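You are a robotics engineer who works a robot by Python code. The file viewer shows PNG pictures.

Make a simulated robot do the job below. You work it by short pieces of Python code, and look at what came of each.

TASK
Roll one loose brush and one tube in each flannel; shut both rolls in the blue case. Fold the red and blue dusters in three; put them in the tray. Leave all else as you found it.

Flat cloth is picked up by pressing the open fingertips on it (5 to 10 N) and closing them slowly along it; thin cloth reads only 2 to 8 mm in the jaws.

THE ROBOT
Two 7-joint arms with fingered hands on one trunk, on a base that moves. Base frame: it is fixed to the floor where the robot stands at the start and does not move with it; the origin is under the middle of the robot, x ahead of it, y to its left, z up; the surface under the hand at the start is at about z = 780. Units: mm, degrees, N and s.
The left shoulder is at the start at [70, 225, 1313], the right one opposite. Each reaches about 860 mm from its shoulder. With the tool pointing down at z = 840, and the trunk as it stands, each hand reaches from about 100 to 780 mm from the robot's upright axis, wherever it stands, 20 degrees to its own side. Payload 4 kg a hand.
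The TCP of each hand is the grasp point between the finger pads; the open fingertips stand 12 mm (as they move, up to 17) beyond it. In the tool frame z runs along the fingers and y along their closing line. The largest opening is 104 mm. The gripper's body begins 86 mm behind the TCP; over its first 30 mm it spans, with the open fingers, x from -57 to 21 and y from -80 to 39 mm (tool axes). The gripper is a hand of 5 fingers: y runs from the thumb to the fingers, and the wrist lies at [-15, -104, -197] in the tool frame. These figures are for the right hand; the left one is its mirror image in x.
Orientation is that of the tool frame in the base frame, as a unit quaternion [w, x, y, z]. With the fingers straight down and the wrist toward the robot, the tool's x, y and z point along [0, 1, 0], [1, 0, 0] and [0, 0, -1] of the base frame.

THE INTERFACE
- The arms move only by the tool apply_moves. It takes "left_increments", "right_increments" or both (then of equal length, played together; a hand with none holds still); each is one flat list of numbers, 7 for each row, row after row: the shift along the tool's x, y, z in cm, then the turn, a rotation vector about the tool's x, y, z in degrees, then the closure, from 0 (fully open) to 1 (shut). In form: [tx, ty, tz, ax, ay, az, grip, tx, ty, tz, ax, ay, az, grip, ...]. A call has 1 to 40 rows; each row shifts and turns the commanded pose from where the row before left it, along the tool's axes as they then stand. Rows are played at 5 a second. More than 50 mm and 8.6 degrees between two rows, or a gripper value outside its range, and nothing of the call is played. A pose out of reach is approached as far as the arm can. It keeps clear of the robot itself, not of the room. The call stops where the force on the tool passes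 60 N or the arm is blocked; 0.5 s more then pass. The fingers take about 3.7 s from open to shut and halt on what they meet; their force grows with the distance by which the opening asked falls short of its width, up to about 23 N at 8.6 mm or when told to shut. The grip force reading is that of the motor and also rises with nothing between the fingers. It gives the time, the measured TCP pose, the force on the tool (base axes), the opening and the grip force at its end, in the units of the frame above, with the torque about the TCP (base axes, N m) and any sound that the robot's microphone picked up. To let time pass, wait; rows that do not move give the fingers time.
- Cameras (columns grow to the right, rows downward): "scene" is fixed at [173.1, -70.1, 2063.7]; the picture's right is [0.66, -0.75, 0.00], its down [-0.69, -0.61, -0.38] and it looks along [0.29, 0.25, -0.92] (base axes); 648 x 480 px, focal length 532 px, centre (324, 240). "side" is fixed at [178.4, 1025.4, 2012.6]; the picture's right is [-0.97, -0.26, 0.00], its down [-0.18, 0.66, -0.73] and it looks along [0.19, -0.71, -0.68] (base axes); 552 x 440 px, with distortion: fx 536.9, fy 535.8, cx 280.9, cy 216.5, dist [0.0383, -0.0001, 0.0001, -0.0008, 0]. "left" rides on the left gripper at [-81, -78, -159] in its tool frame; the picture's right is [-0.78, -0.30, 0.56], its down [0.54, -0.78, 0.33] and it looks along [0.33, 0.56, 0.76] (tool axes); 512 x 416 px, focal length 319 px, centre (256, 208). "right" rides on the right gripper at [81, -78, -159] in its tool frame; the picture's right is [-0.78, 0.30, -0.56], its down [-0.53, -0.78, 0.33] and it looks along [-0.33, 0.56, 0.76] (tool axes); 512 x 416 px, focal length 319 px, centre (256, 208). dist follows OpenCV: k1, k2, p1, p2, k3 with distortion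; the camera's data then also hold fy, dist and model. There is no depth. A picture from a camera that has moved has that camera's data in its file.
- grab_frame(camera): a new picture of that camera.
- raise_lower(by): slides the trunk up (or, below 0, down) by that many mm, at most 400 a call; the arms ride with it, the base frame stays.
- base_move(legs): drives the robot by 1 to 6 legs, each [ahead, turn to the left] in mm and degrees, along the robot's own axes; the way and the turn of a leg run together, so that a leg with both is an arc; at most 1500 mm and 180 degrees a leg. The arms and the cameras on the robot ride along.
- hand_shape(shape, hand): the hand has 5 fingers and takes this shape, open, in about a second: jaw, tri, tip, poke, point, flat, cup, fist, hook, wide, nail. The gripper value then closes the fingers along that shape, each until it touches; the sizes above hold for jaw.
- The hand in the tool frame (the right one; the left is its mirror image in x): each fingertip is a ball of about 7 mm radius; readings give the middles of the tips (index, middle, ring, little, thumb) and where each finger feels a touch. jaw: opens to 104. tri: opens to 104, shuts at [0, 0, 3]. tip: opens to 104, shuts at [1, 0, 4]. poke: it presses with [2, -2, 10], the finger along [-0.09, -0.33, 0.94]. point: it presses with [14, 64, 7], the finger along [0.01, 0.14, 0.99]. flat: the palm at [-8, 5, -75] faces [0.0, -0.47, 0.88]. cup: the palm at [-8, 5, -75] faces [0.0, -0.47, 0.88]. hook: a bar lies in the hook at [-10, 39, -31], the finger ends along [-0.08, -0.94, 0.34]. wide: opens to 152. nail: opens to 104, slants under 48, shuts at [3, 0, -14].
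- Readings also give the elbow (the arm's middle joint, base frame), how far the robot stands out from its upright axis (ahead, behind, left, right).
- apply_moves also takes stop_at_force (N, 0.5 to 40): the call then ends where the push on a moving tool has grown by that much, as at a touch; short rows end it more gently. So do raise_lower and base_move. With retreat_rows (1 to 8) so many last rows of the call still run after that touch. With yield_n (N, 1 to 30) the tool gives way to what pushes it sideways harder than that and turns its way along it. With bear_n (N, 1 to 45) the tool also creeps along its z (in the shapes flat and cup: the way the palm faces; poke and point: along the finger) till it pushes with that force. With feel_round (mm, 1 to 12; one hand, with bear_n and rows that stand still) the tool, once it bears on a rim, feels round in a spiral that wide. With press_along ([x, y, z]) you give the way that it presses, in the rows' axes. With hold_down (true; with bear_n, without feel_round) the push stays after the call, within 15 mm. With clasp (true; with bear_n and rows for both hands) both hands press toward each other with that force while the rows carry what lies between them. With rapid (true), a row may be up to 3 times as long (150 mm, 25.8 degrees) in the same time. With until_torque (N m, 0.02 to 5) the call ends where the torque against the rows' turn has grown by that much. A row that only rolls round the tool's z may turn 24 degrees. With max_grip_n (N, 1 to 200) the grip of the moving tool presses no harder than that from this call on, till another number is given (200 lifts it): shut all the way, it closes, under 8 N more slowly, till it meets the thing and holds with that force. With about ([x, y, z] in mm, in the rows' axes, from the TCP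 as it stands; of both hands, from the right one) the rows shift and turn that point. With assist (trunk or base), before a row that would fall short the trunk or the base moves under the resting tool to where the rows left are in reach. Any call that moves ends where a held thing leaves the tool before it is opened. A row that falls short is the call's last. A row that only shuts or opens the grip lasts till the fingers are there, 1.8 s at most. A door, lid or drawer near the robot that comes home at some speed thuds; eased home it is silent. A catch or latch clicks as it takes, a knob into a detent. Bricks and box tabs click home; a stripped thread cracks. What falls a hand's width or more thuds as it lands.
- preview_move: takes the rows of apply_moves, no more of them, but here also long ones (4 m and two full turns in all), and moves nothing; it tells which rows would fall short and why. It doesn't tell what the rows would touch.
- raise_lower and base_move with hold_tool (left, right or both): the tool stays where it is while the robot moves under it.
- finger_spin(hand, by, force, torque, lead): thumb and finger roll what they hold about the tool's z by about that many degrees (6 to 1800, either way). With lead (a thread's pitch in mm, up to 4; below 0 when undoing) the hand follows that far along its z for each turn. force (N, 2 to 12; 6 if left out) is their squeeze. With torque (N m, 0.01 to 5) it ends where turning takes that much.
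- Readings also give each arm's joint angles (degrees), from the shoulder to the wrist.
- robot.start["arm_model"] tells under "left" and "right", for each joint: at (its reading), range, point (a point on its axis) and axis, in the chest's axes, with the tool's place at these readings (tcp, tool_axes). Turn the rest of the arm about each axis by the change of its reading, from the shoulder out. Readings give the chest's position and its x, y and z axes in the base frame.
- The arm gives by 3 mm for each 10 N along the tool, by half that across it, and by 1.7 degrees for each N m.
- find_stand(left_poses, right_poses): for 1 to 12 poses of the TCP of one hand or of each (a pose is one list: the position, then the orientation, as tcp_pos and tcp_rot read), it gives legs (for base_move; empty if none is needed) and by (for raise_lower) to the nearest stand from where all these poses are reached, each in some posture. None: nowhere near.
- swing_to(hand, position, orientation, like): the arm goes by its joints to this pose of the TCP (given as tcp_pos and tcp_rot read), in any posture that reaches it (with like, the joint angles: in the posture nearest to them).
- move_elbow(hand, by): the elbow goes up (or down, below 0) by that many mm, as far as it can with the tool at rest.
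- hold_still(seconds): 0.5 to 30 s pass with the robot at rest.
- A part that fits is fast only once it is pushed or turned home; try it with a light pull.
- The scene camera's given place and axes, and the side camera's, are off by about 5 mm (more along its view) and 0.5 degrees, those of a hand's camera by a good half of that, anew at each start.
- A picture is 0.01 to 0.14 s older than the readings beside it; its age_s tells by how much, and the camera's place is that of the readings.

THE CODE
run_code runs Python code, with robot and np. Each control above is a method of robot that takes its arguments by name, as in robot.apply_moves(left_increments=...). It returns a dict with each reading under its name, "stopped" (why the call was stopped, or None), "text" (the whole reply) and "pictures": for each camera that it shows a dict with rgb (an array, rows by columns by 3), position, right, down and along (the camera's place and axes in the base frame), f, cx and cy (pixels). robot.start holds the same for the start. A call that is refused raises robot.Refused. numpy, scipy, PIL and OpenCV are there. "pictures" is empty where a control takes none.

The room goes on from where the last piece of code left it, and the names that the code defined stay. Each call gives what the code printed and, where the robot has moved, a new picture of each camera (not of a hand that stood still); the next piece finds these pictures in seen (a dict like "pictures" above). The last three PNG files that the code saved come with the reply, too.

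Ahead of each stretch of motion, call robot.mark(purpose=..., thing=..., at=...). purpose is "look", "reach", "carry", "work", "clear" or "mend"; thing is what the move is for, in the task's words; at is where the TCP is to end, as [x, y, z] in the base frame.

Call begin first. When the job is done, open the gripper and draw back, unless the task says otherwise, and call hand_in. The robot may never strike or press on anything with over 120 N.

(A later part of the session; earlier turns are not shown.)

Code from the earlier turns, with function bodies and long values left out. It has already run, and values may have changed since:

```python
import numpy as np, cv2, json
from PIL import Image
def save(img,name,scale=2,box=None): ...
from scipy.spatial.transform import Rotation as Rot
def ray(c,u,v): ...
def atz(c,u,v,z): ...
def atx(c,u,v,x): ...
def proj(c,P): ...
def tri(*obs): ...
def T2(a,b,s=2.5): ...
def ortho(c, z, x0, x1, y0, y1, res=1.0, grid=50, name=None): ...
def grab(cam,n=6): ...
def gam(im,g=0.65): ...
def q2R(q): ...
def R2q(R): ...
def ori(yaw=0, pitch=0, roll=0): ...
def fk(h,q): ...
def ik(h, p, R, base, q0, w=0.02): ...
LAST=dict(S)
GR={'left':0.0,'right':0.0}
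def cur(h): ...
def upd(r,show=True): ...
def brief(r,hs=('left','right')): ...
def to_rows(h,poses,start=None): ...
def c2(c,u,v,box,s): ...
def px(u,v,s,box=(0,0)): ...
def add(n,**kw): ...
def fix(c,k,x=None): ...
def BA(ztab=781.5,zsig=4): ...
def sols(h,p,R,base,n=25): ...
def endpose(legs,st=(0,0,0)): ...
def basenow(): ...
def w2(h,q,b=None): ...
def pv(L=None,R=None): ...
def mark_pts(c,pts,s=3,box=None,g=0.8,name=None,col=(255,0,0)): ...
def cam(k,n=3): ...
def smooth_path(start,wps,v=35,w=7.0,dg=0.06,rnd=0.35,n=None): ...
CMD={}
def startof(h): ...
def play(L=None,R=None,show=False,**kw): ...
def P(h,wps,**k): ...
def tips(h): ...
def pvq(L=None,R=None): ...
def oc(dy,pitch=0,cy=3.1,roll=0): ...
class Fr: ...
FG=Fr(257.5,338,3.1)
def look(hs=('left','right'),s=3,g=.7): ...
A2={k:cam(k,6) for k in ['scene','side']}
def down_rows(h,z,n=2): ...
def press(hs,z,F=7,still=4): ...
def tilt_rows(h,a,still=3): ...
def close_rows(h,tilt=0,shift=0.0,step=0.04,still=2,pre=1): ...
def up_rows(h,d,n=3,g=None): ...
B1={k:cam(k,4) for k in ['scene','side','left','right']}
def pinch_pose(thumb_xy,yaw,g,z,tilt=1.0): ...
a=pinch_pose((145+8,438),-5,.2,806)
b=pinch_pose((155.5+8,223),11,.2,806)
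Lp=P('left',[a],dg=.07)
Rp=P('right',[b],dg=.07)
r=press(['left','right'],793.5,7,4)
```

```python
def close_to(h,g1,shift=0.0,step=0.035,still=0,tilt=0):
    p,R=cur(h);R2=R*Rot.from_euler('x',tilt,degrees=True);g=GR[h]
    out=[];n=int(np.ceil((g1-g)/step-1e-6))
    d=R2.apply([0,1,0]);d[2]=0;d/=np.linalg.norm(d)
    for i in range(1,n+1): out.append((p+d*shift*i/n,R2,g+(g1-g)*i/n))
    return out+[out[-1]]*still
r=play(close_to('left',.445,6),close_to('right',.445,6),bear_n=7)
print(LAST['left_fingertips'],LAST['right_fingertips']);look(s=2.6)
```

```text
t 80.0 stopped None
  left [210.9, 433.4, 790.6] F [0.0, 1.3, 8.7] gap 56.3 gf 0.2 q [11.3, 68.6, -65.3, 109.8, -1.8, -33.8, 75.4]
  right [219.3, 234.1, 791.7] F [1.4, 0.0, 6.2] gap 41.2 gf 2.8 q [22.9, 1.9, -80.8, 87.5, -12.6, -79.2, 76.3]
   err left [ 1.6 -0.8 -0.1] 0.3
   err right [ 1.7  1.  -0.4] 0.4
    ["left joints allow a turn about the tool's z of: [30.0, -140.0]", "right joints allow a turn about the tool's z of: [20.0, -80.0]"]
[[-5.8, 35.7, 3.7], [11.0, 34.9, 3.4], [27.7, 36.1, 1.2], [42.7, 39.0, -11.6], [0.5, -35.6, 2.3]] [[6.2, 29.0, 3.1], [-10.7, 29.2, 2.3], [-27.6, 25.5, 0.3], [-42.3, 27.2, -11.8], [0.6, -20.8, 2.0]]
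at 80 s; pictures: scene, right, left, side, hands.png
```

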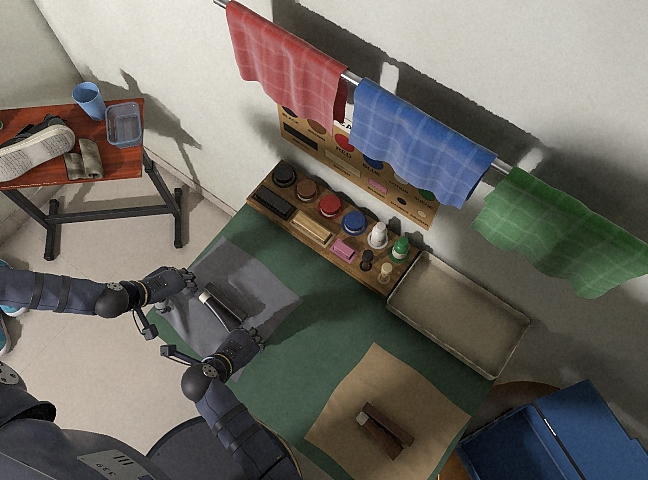

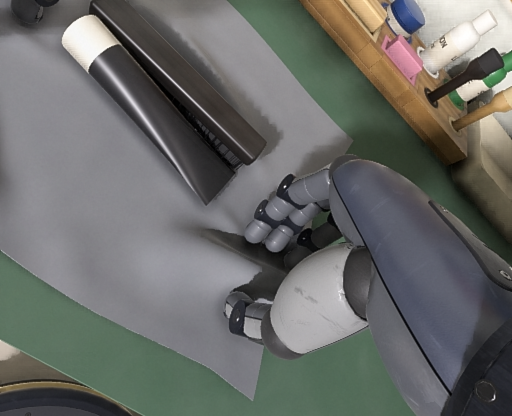

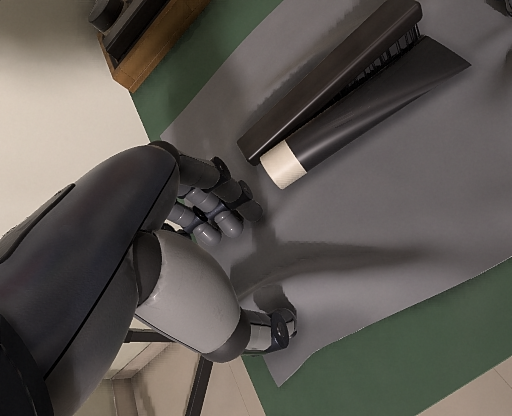

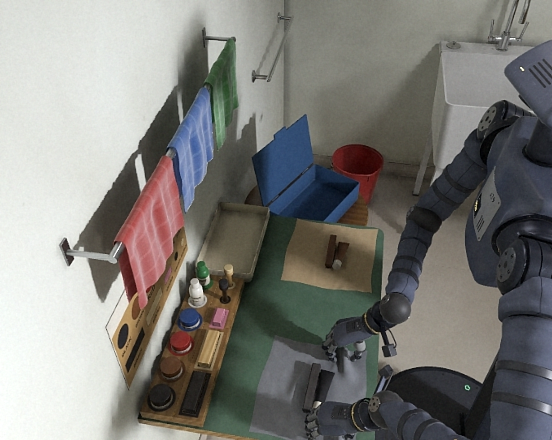

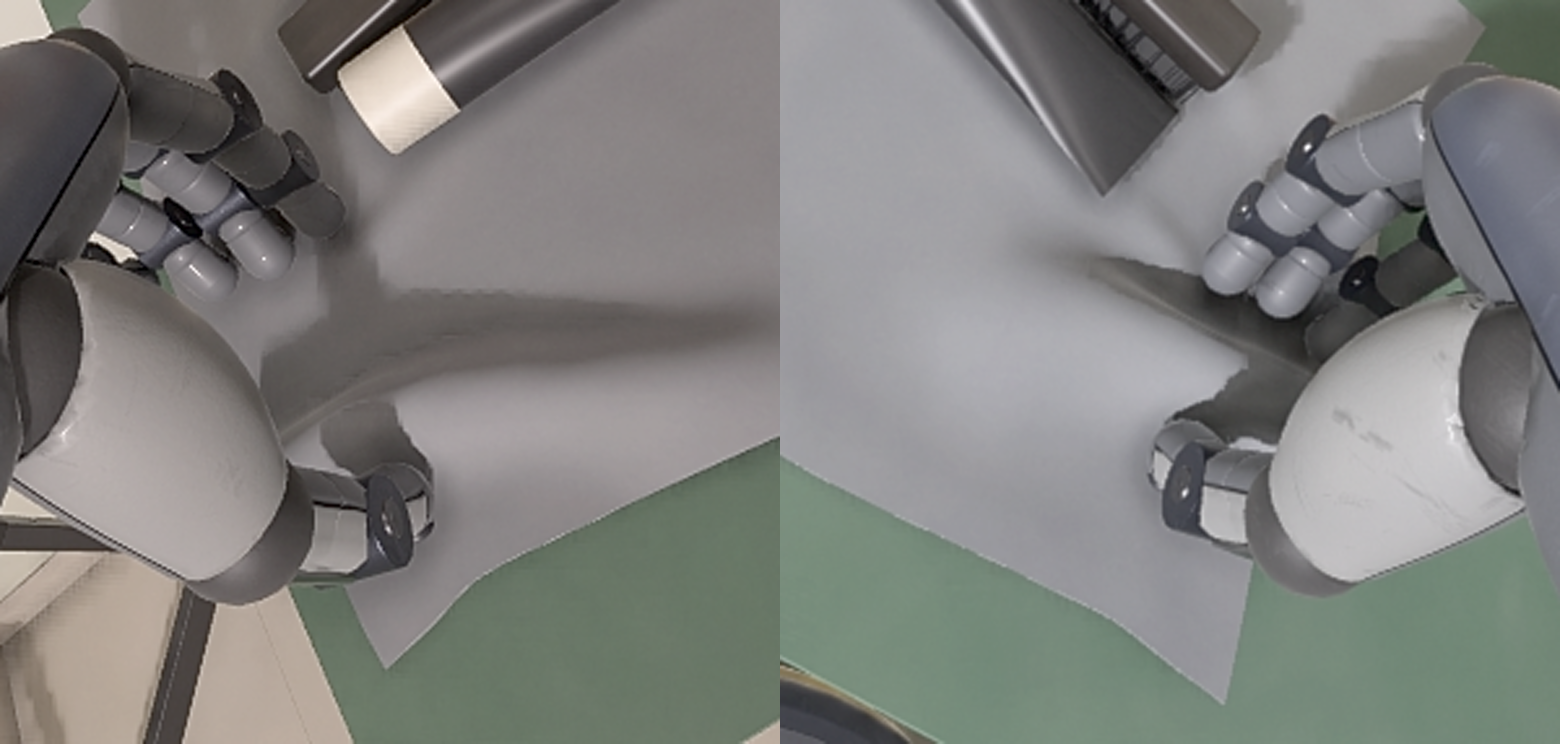

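```python
def omap(x0,x1,y0,y1,res=0.45,z=782,cams=('left','right'),name='o2.png',g=.8):
    ims=[]
    for k in cams:
        im=gam(ortho(cam(k,2),z,x0,x1,y0,y1,res),g)
        for h in ('left','right'):
            for t in tips(h): cv2.circle(im,(int((y1-t[1])/res),int((x1-t[0])/res)),4,(255,0,0),-1)
        ims.append(im)
    Image.fromarray(np.hstack(ims)).save(name)
omap(110,450,160,510);omap(110,450,160,510,cams=('scene','side'),name='o1.png')
```

```text
at 80 s; pictures: o2.png, o1.png
```

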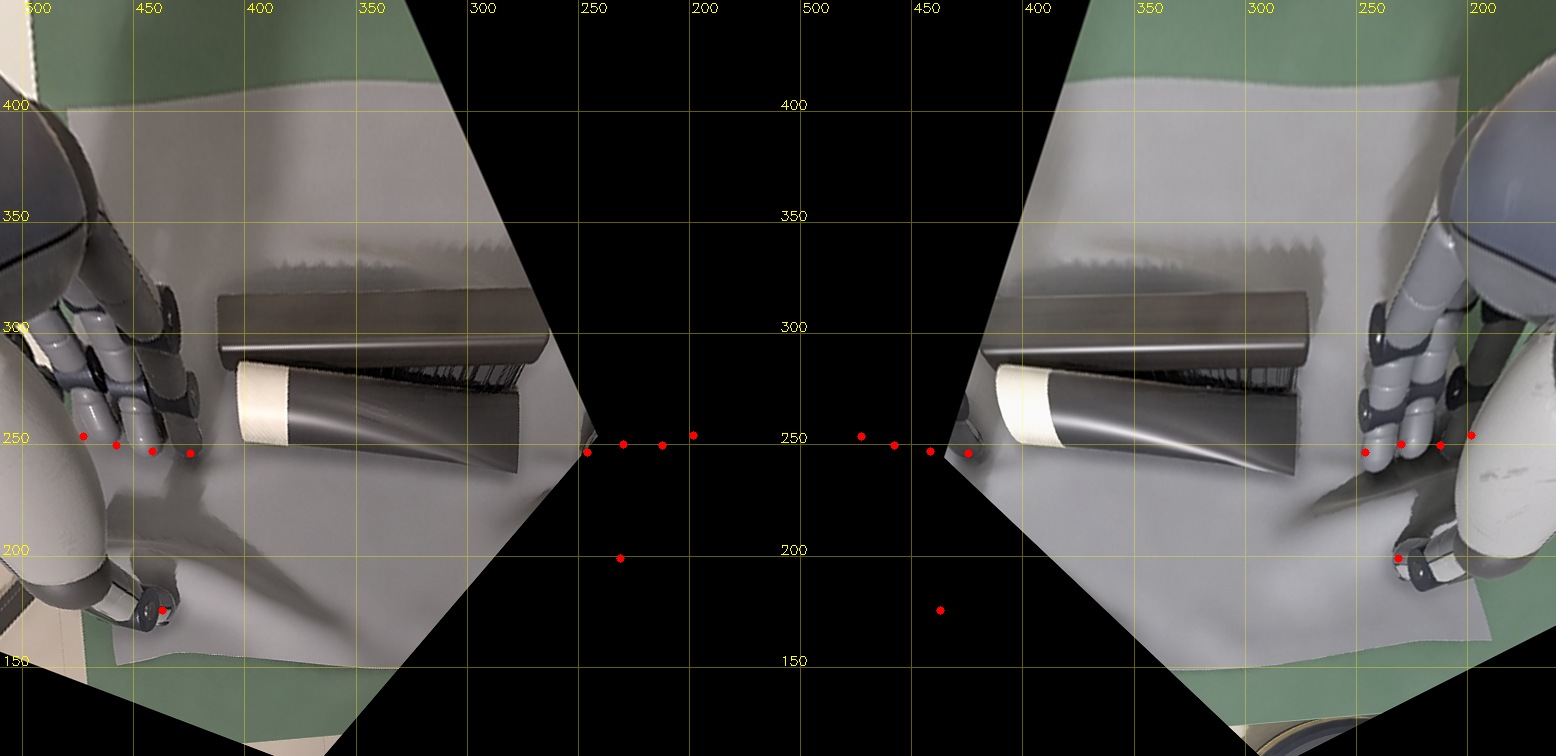

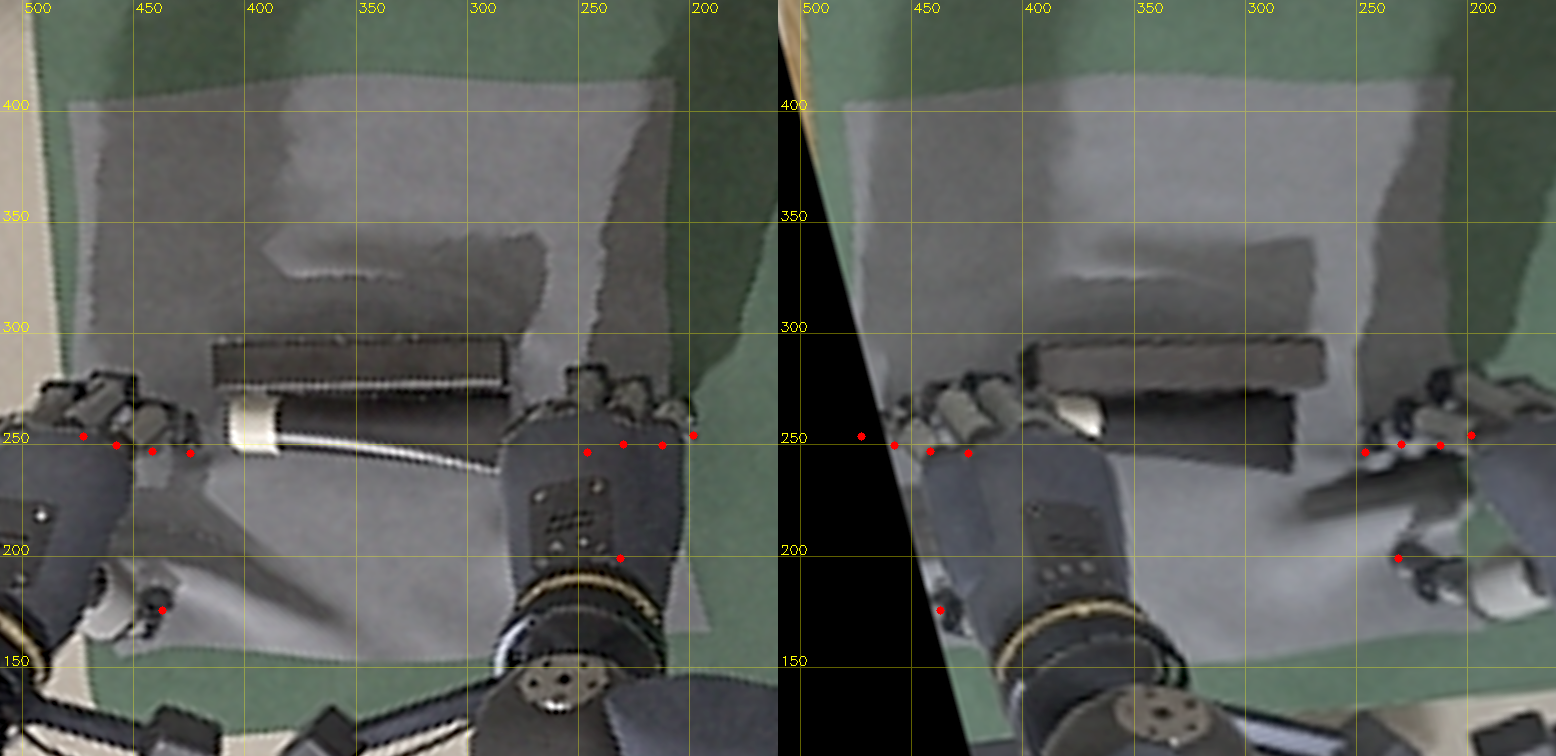

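```python
GR['right']=.55
a=pinch_pose((150,432),-6,.48,803,0);b=pinch_pose((157,228),12,.48,803,0)
pl,Rl=cur('left');pr,Rr=cur('right')
Lp=P('left',[(pl+[0,0,14],Rl,GR['left']),a],v=10);Rp=P('right',[(pr+[0,0,14],Rr,GR['right']),b],v=10)
r=play(Lp,Rp)
omap(110,330,160,510);look(s=2.6)
```

```text
t 81.8 stopped None
  left [181.4, 429.0, 799.3] F [0.3, 2.4, -0.3] gap 53.9 gf 0.0 q [6.8, 71.7, -64.5, 114.9, -6.8, -35.3, 79.1]
  right [188.4, 234.2, 800.4] F [1.4, -0.7, 0.1] gap 53.4 gf 0.1 q [20.5, 2.2, -82.1, 91.9, -14.3, -83.2, 76.2]
   err left [-2.5  0.6 -3.7] 0.6
   err right [-1.9 -0.9 -2.6] 1.1
    ["left joints allow a turn about the tool's z of: [30.0, -110.0]", "right joints allow a turn about the tool's z of: [20.0, -90.0]"]
at 82 s; pictures: scene, right, left, side, o2.png, hands.png
```

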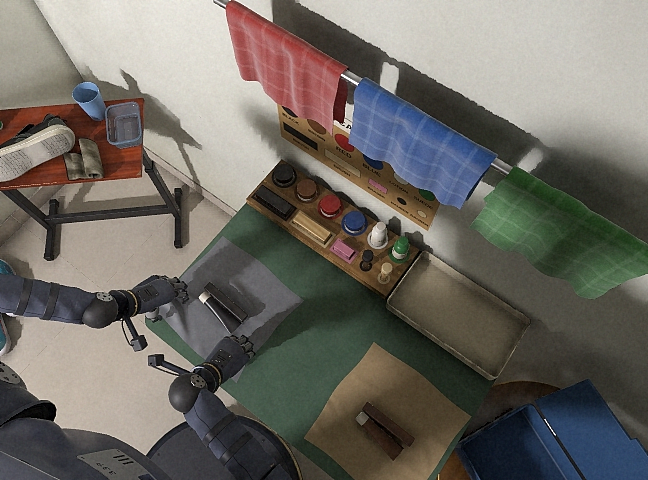

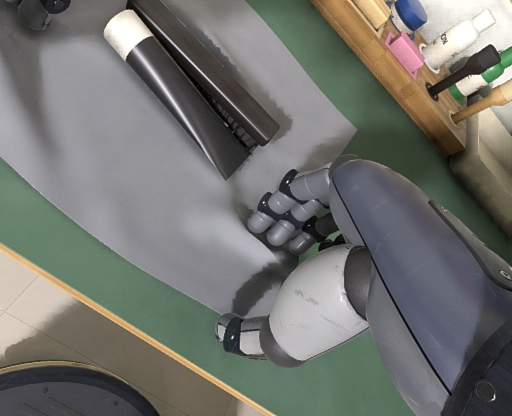

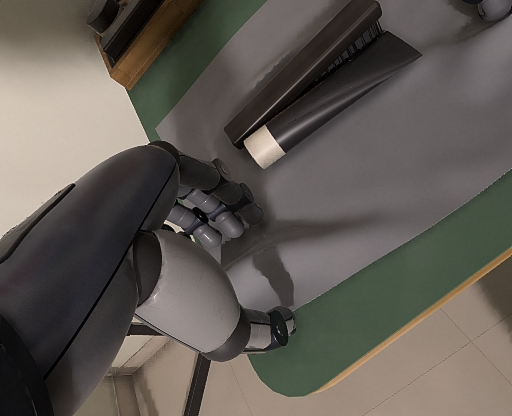

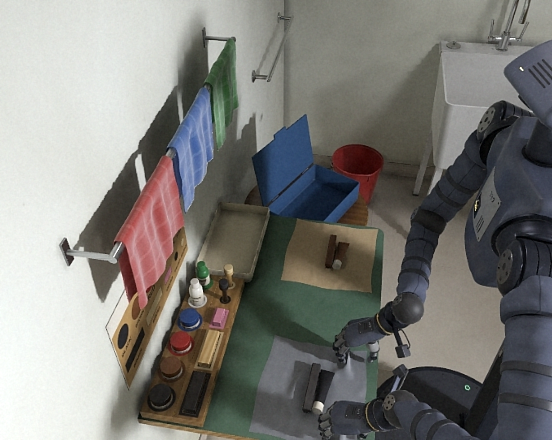

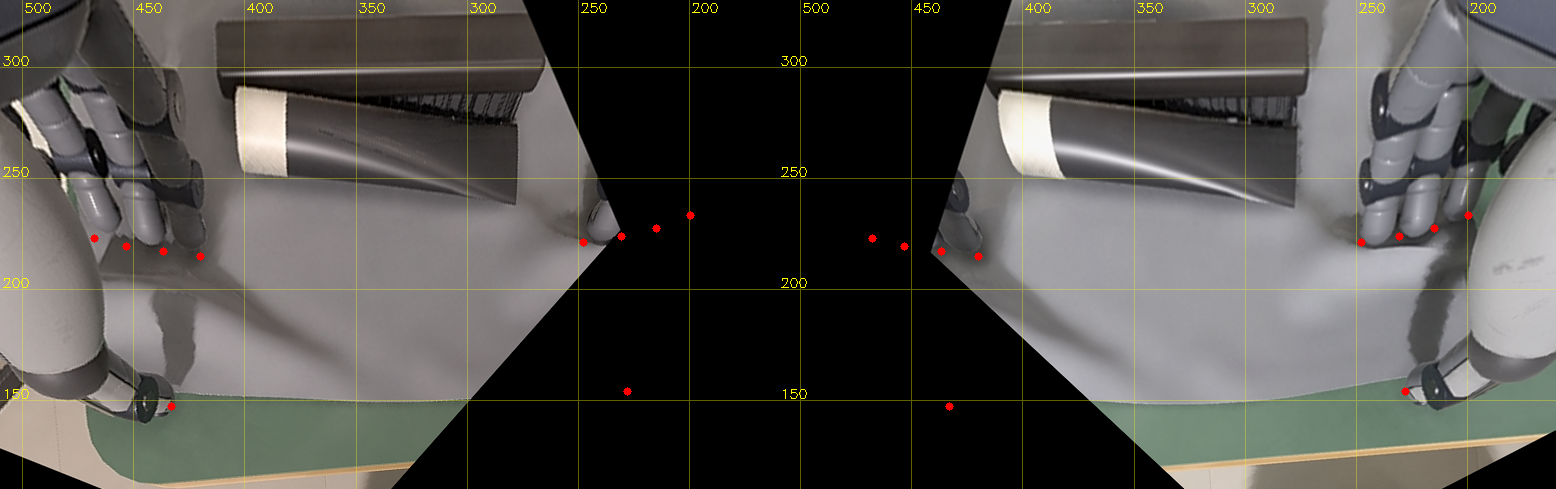

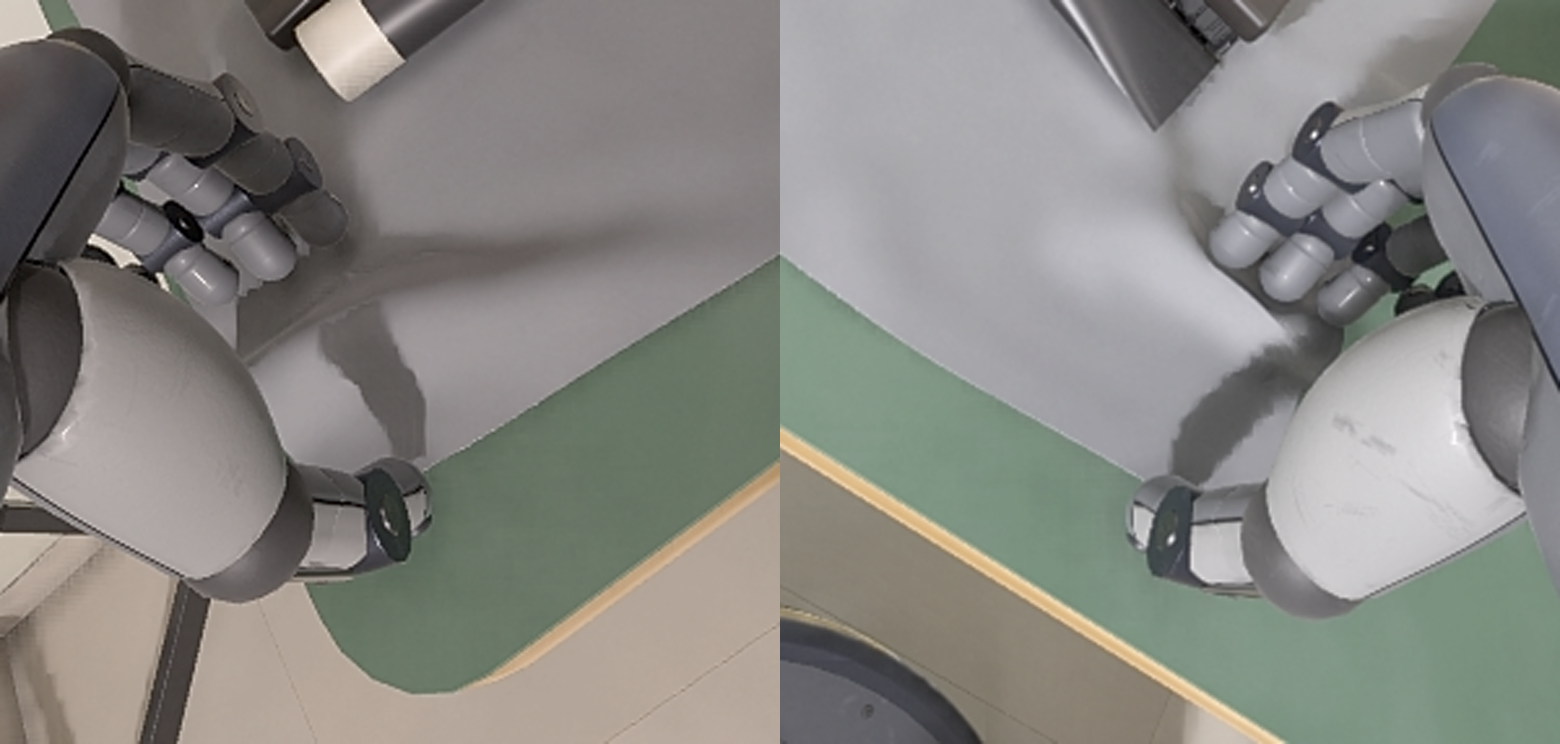

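```python
robot.mark(purpose='work',thing='near edge of the grey flannel',at=[160,431,791])
CMD.clear()
r=press(['left','right'],793,7,3)
r=play(close_to('left',.73,-12),close_to('right',.73,-12),bear_n=7)
print(LAST['left_fingertips'],LAST['right_fingertips']);look(s=2.6);omap(110,330,160,510)
```

```text
t 83.3 stopped None
  left [182.5, 429.2, 790.7] F [-2.6, 3.6, 7.2] gap 53.9 gf 0.1 q [6.0, 70.4, -64.0, 112.9, -8.5, -34.3, 80.1]
  right [188.7, 234.9, 792.1] F [-0.5, -1.3, 7.9] gap 53.9 gf 0.1 q [20.1, 2.0, -82.3, 90.1, -15.2, -81.6, 76.8]
   err left [ 1.1  0.2 -2.3] 0.5
   err right [ 0.3  0.7 -0.9] 0.5
    ['left_mean force: [-1.04, 3.53, 6.61]', 'right_mean force: [-0.62, -1.41, 7.83]', "left joints allow a turn about the tool's z of: [30.0, -140.0]", "right joints allow a turn about the tool's z of: [20.0, -90.0]"]
t 85.4 stopped None
  left [173.6, 429.6, 790.7] F [3.9, 1.1, 5.1] gap 26.4 gf 6.5 q [3.7, 71.2, -63.2, 113.7, -11.6, -34.1, 82.4]
  right [177.0, 233.0, 791.5] F [0.1, -0.6, 5.3] gap 23.5 gf 0.0 q [18.8, 2.3, -83.0, 91.3, -16.4, -82.5, 77.3]
   err left [ 3.  -0.9  0. ] 0.3
   err right [ 0.1  0.5 -0.6] 0.1
    ["left joints allow a turn about the tool's z of: [30.0, -140.0]", "right joints allow a turn about the tool's z of: [20.0, -90.0]"]
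[[-5.0, 14.7, 3.1], [10.9, 25.6, 4.6], [27.0, 19.3, 0.4], [42.5, 20.5, -11.9], [-0.6, -6.6, 0.1]] [[5.7, 16.9, 3.5], [-10.9, 20.8, 3.0], [-27.1, 20.8, 0.4], [-43.0, 22.9, -11.8], [1.0, -14.9, 1.3]]
at 87 s; pictures: scene, right, left, side, hands.png, o2.png
```

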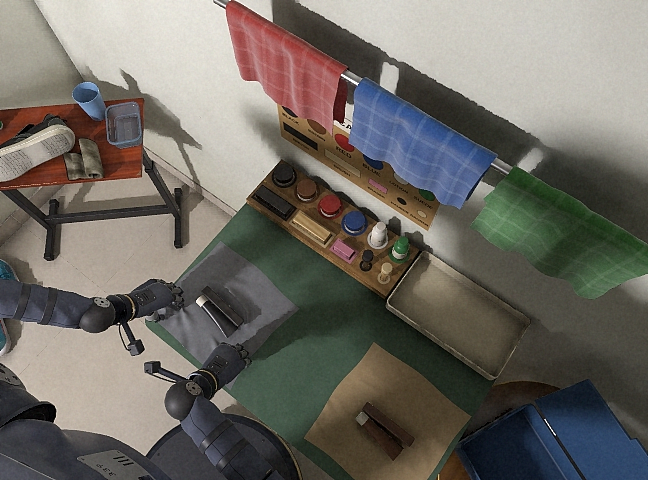

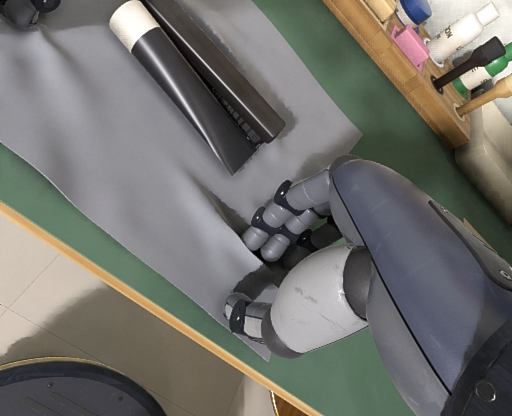

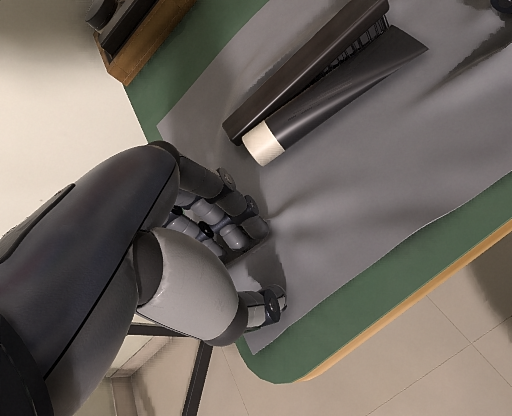

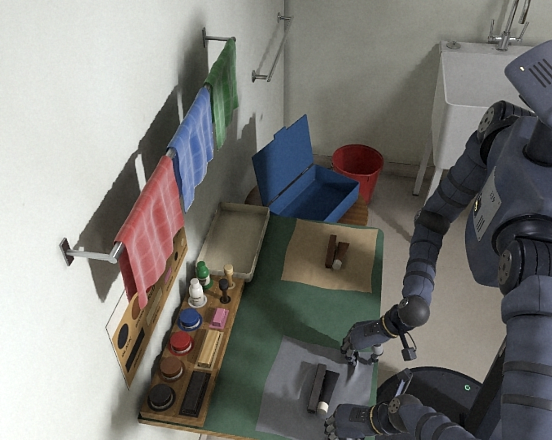

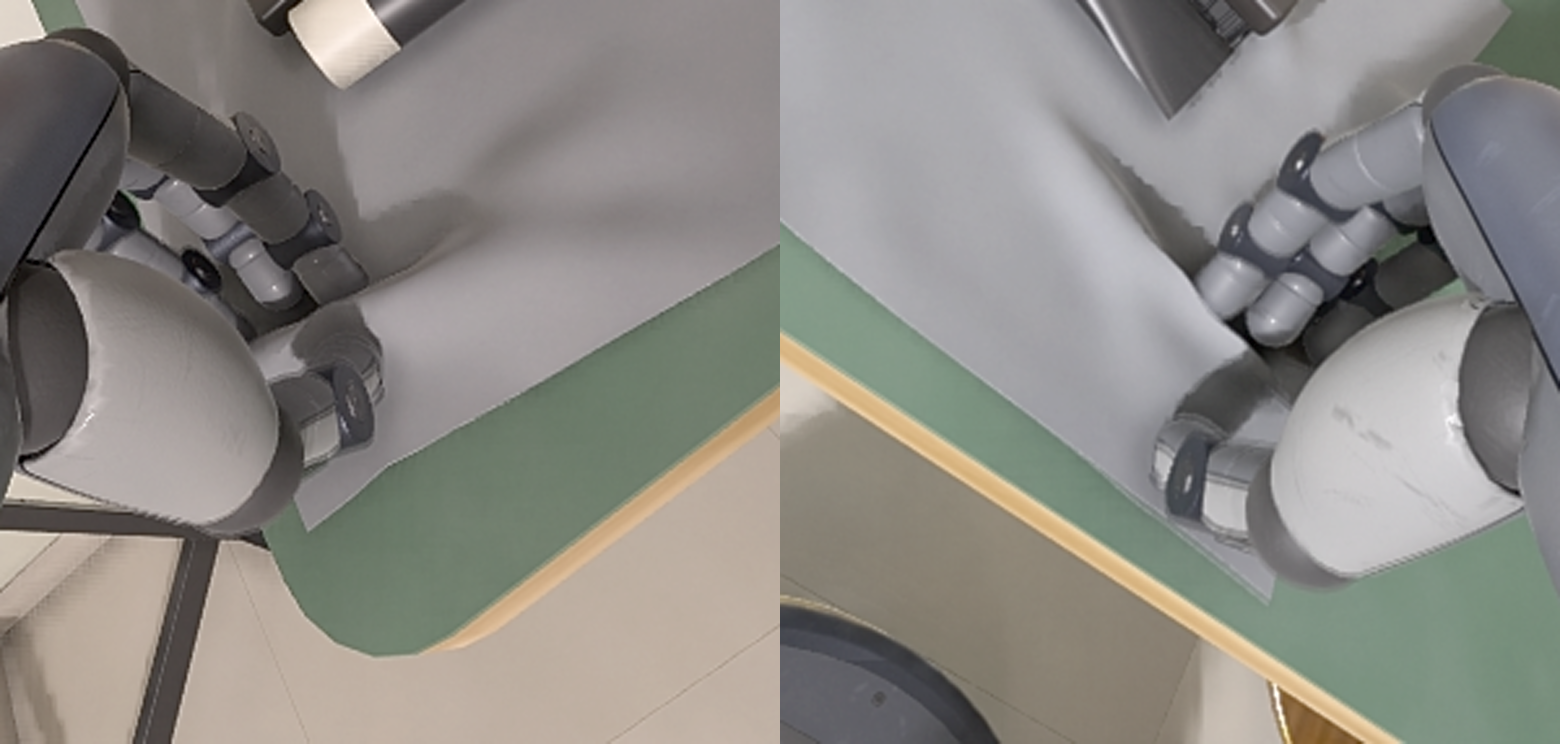

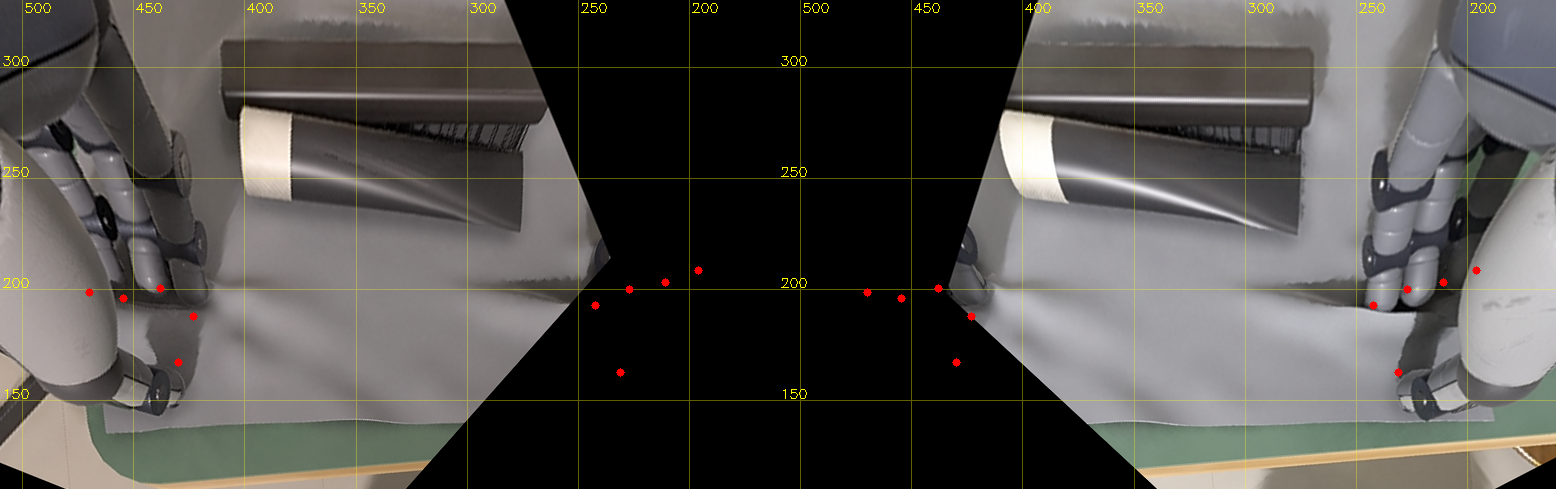

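```python
r=play(close_to('left',1.0,0,step=.05,still=3),close_to('right',1.0,0,step=.05,still=3),bear_n=6)
print(LAST['left_fingertips'],LAST['right_fingertips'])
r=play(up_rows('left',[14,0,36],5),up_rows('right',[12,0,36],5))
print(LAST['left_fingertips'],LAST['right_fingertips'])
look(s=2.6)
save(gam(grab('side',2)['rgb']),'a.png',7,(260,320,420,440))
```

```text
t 87.7 stopped stopped in row 2 (right hand): the held thing left the tool; the commanded pose is now the measured one
  left [172.4, 430.4, 790.8] F [-0.6, 1.8, -0.7] gap 15.7 gf 17.0 q [3.7, 71.4, -63.2, 113.9, -11.0, -34.1, 82.3]
  right [178.2, 233.5, 791.6] F [-0.1, -0.2, 0.1] gap 15.7 gf 14.4 q [18.9, 2.3, -82.9, 91.3, -16.4, -82.5, 77.3]
   err left [-1.2  0.8  0.1] 0.4
   err right [1.2 0.5 0.1] 0.1
    ['left_mean force: [2.71, 1.3, 5.11]', 'right_mean force: [2.54, 0.91, 4.15]', "left joints allow a turn about the tool's z of: [30.0, -130.0]", "right joints allow a turn about the tool's z of: [20.0, -90.0]", 'stopped in row 2 (right hand): the held thing left the tool; the commanded pose is now the measured one']
[[-6.0, 13.5, 3.0], [10.1, 12.5, 2.3], [27.2, 13.5, -0.1], [43.1, 15.6, -11.8], [-1.5, 1.4, -3.3]] [[5.3, 9.3, 2.0], [-11.8, 13.0, 2.7], [-27.3, 11.8, -0.1], [-42.0, 13.8, -12.6], [1.4, -4.3, -1.5]]
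t 89.3 stopped None
  left [186.9, 430.6, 826.9] F [-0.3, 1.4, -1.4] gap 5.5 gf 23.2 q [7.5, 75.1, -62.9, 119.1, -3.1, -36.2, 77.7]
  right [190.5, 233.4, 827.7] F [-0.5, 0.0, -1.4] gap 4.3 gf 22.9 q [20.5, 2.3, -80.4, 96.5, -14.3, -87.1, 73.5]
   err left [0.5 0.2 0.1] 0.2
   err right [ 0.3 -0.1  0.1] 0.0
    ["left joints allow a turn about the tool's z of: [20.0, -100.0]", "right joints allow a turn about the tool's z of: [20.0, -180.0]"]
[[-6.7, 14.3, 3.5], [10.7, 7.1, 1.3], [26.5, 7.1, 0.1], [42.7, 8.6, -11.6], [-3.6, 1.9, -0.9]] [[5.1, 11.0, 3.7], [-12.3, 6.6, 2.6], [-26.6, 4.2, 0.9], [-42.1, 6.6, -11.8], [-0.8, 0.2, -1.5]]
at 90 s; pictures: scene, right, left, side, hands.png, a.png
```

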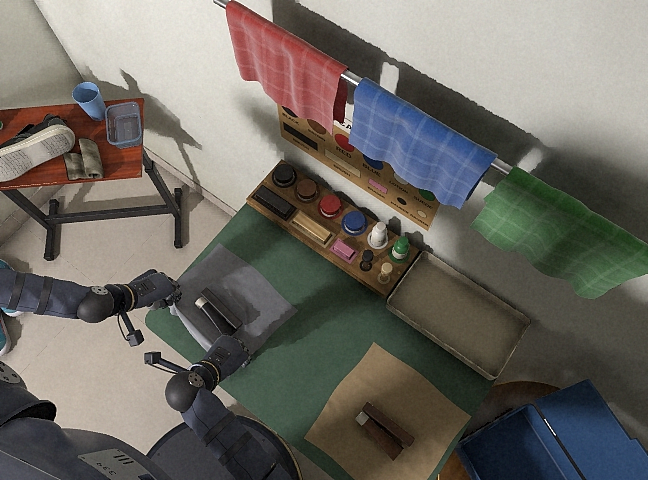

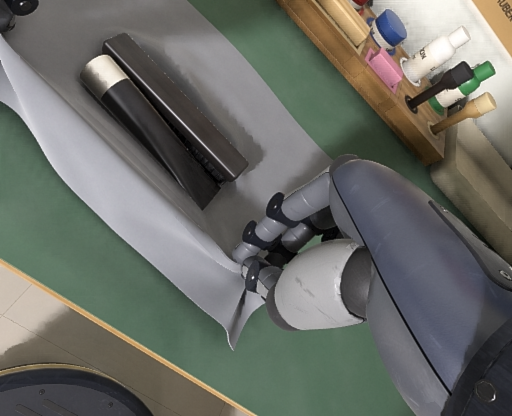

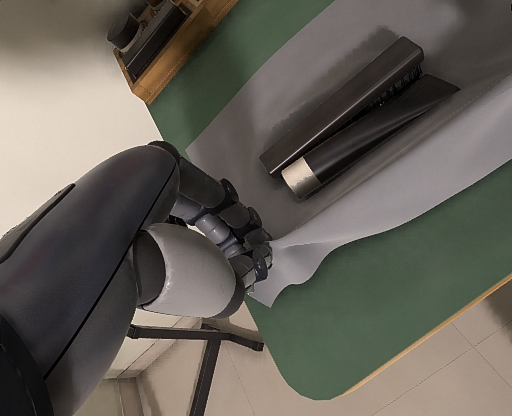

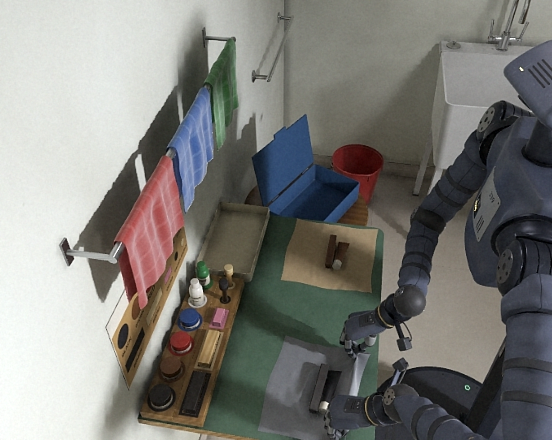

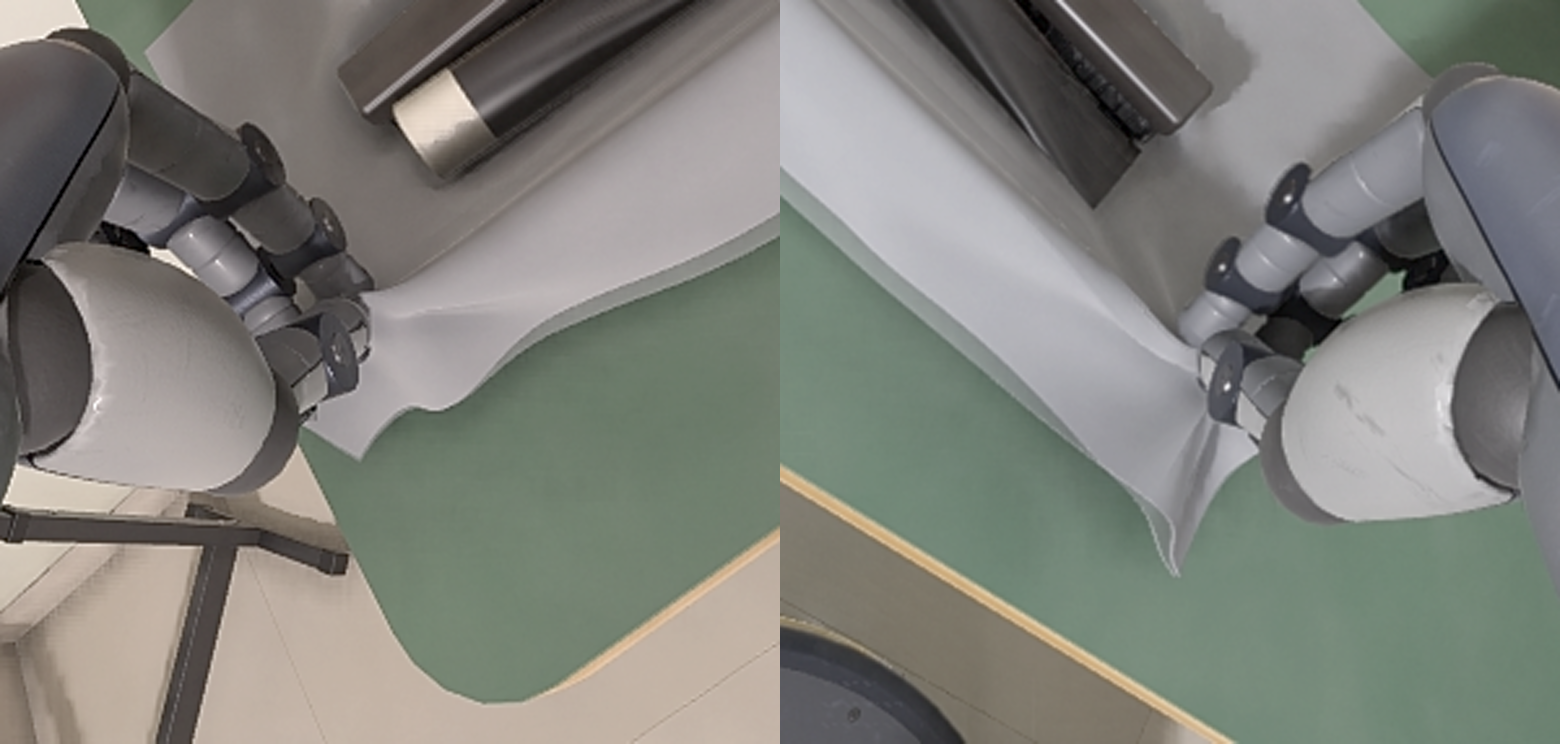

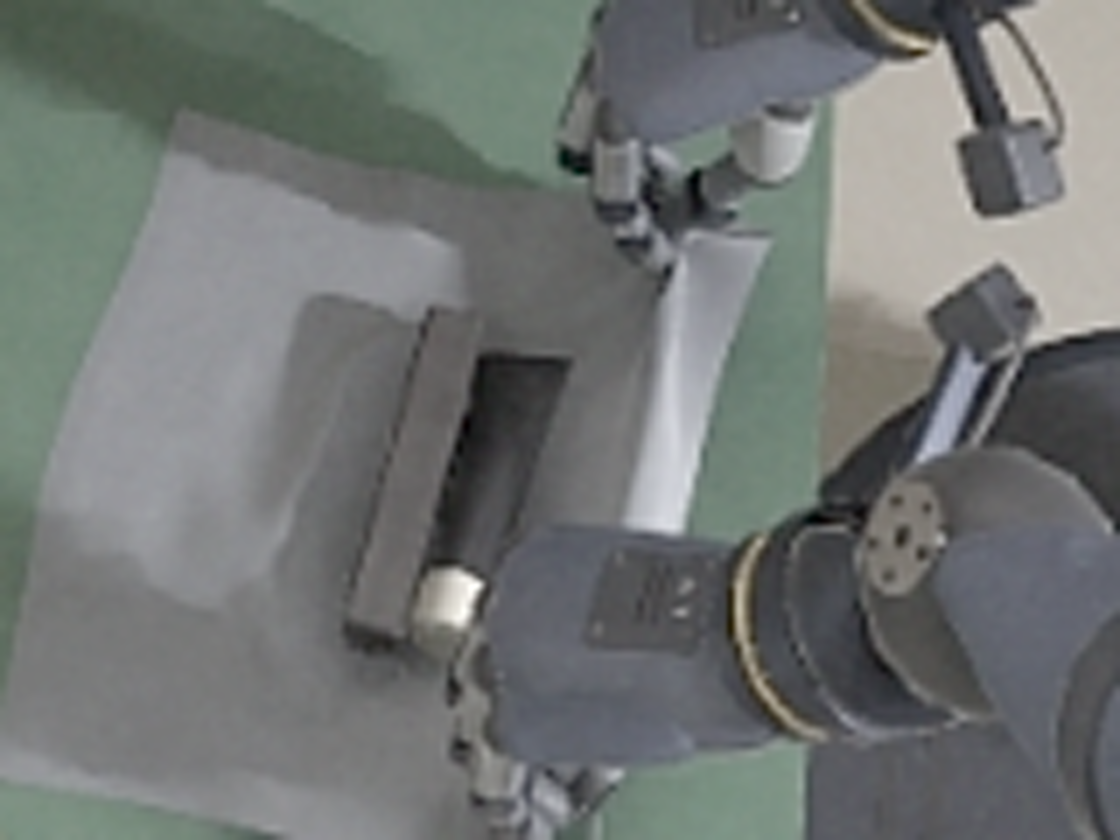

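```python
print(atz(cam('scene',2),*px(0,0,1),780)*0, FG.inv(cur('left')[0]),FG.inv(cur('right')[0]))
FG=Fr(247,333,1.0)
uL=FG.inv(cur('left')[0]);uR=FG.inv(cur('right')[0]);print(uL,uR)
arc=[(-45,840,-8),(-14,850,-20),(20,838,-33),(36,818,-42)]
vL,vR=uL[1]+1,uR[1]-1
Lp=P('left',[FG.pose(u,vL,z,-7,pt,1) for u,z,pt in arc],v=10,w=3.5,n=16)
Rp=P('right',[FG.pose(u,vR,z,11,pt,1) for u,z,pt in arc],v=10,w=3.5,n=16)
if pvq(Lp,Rp):
    robot.mark(purpose='work',thing='grey flannel over the brush and tube',at=list(Lp[-1][0]))
    r=play(Lp,Rp)
    def sv(box=(260,320,420,440),s=7,name='a.png'): save(gam(grab('side',2)['rgb']),name,s,box)
    sv();look(s=2.6)
```

```text
[0. 0. 0.] [-65.5  96.3 826.9] [ -72.6 -100.8  827.7]
[-58.4  98.6 826.9] [-58.2 -98.6 827.7]
PREVIEW 16 every row is in reach
t 94.8 stopped None
  left [281.7, 432.7, 817.9] F [-4.1, 2.4, 0.9] gap 4.1 gf 22.9 q [43.6, 47.7, -68.6, 77.9, 69.1, -72.9, 18.9]
  right [284.2, 234.0, 817.9] F [-1.4, -1.8, -0.7] gap 0.3 gf 23.2 q [43.5, -6.3, -66.2, 55.8, 45.3, -80.7, 48.0]
   err left [ 0.4 -0.5 -0.1] 0.4
   err right [-0.5 -0.  -0.1] 0.3
    ["left joints allow a turn about the tool's z of: [70.0, -120.0]", "right joints allow a turn about the tool's z of: [20.0, -70.0]"]
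at 95 s; pictures: scene, right, left, side, a.png, hands.png
```

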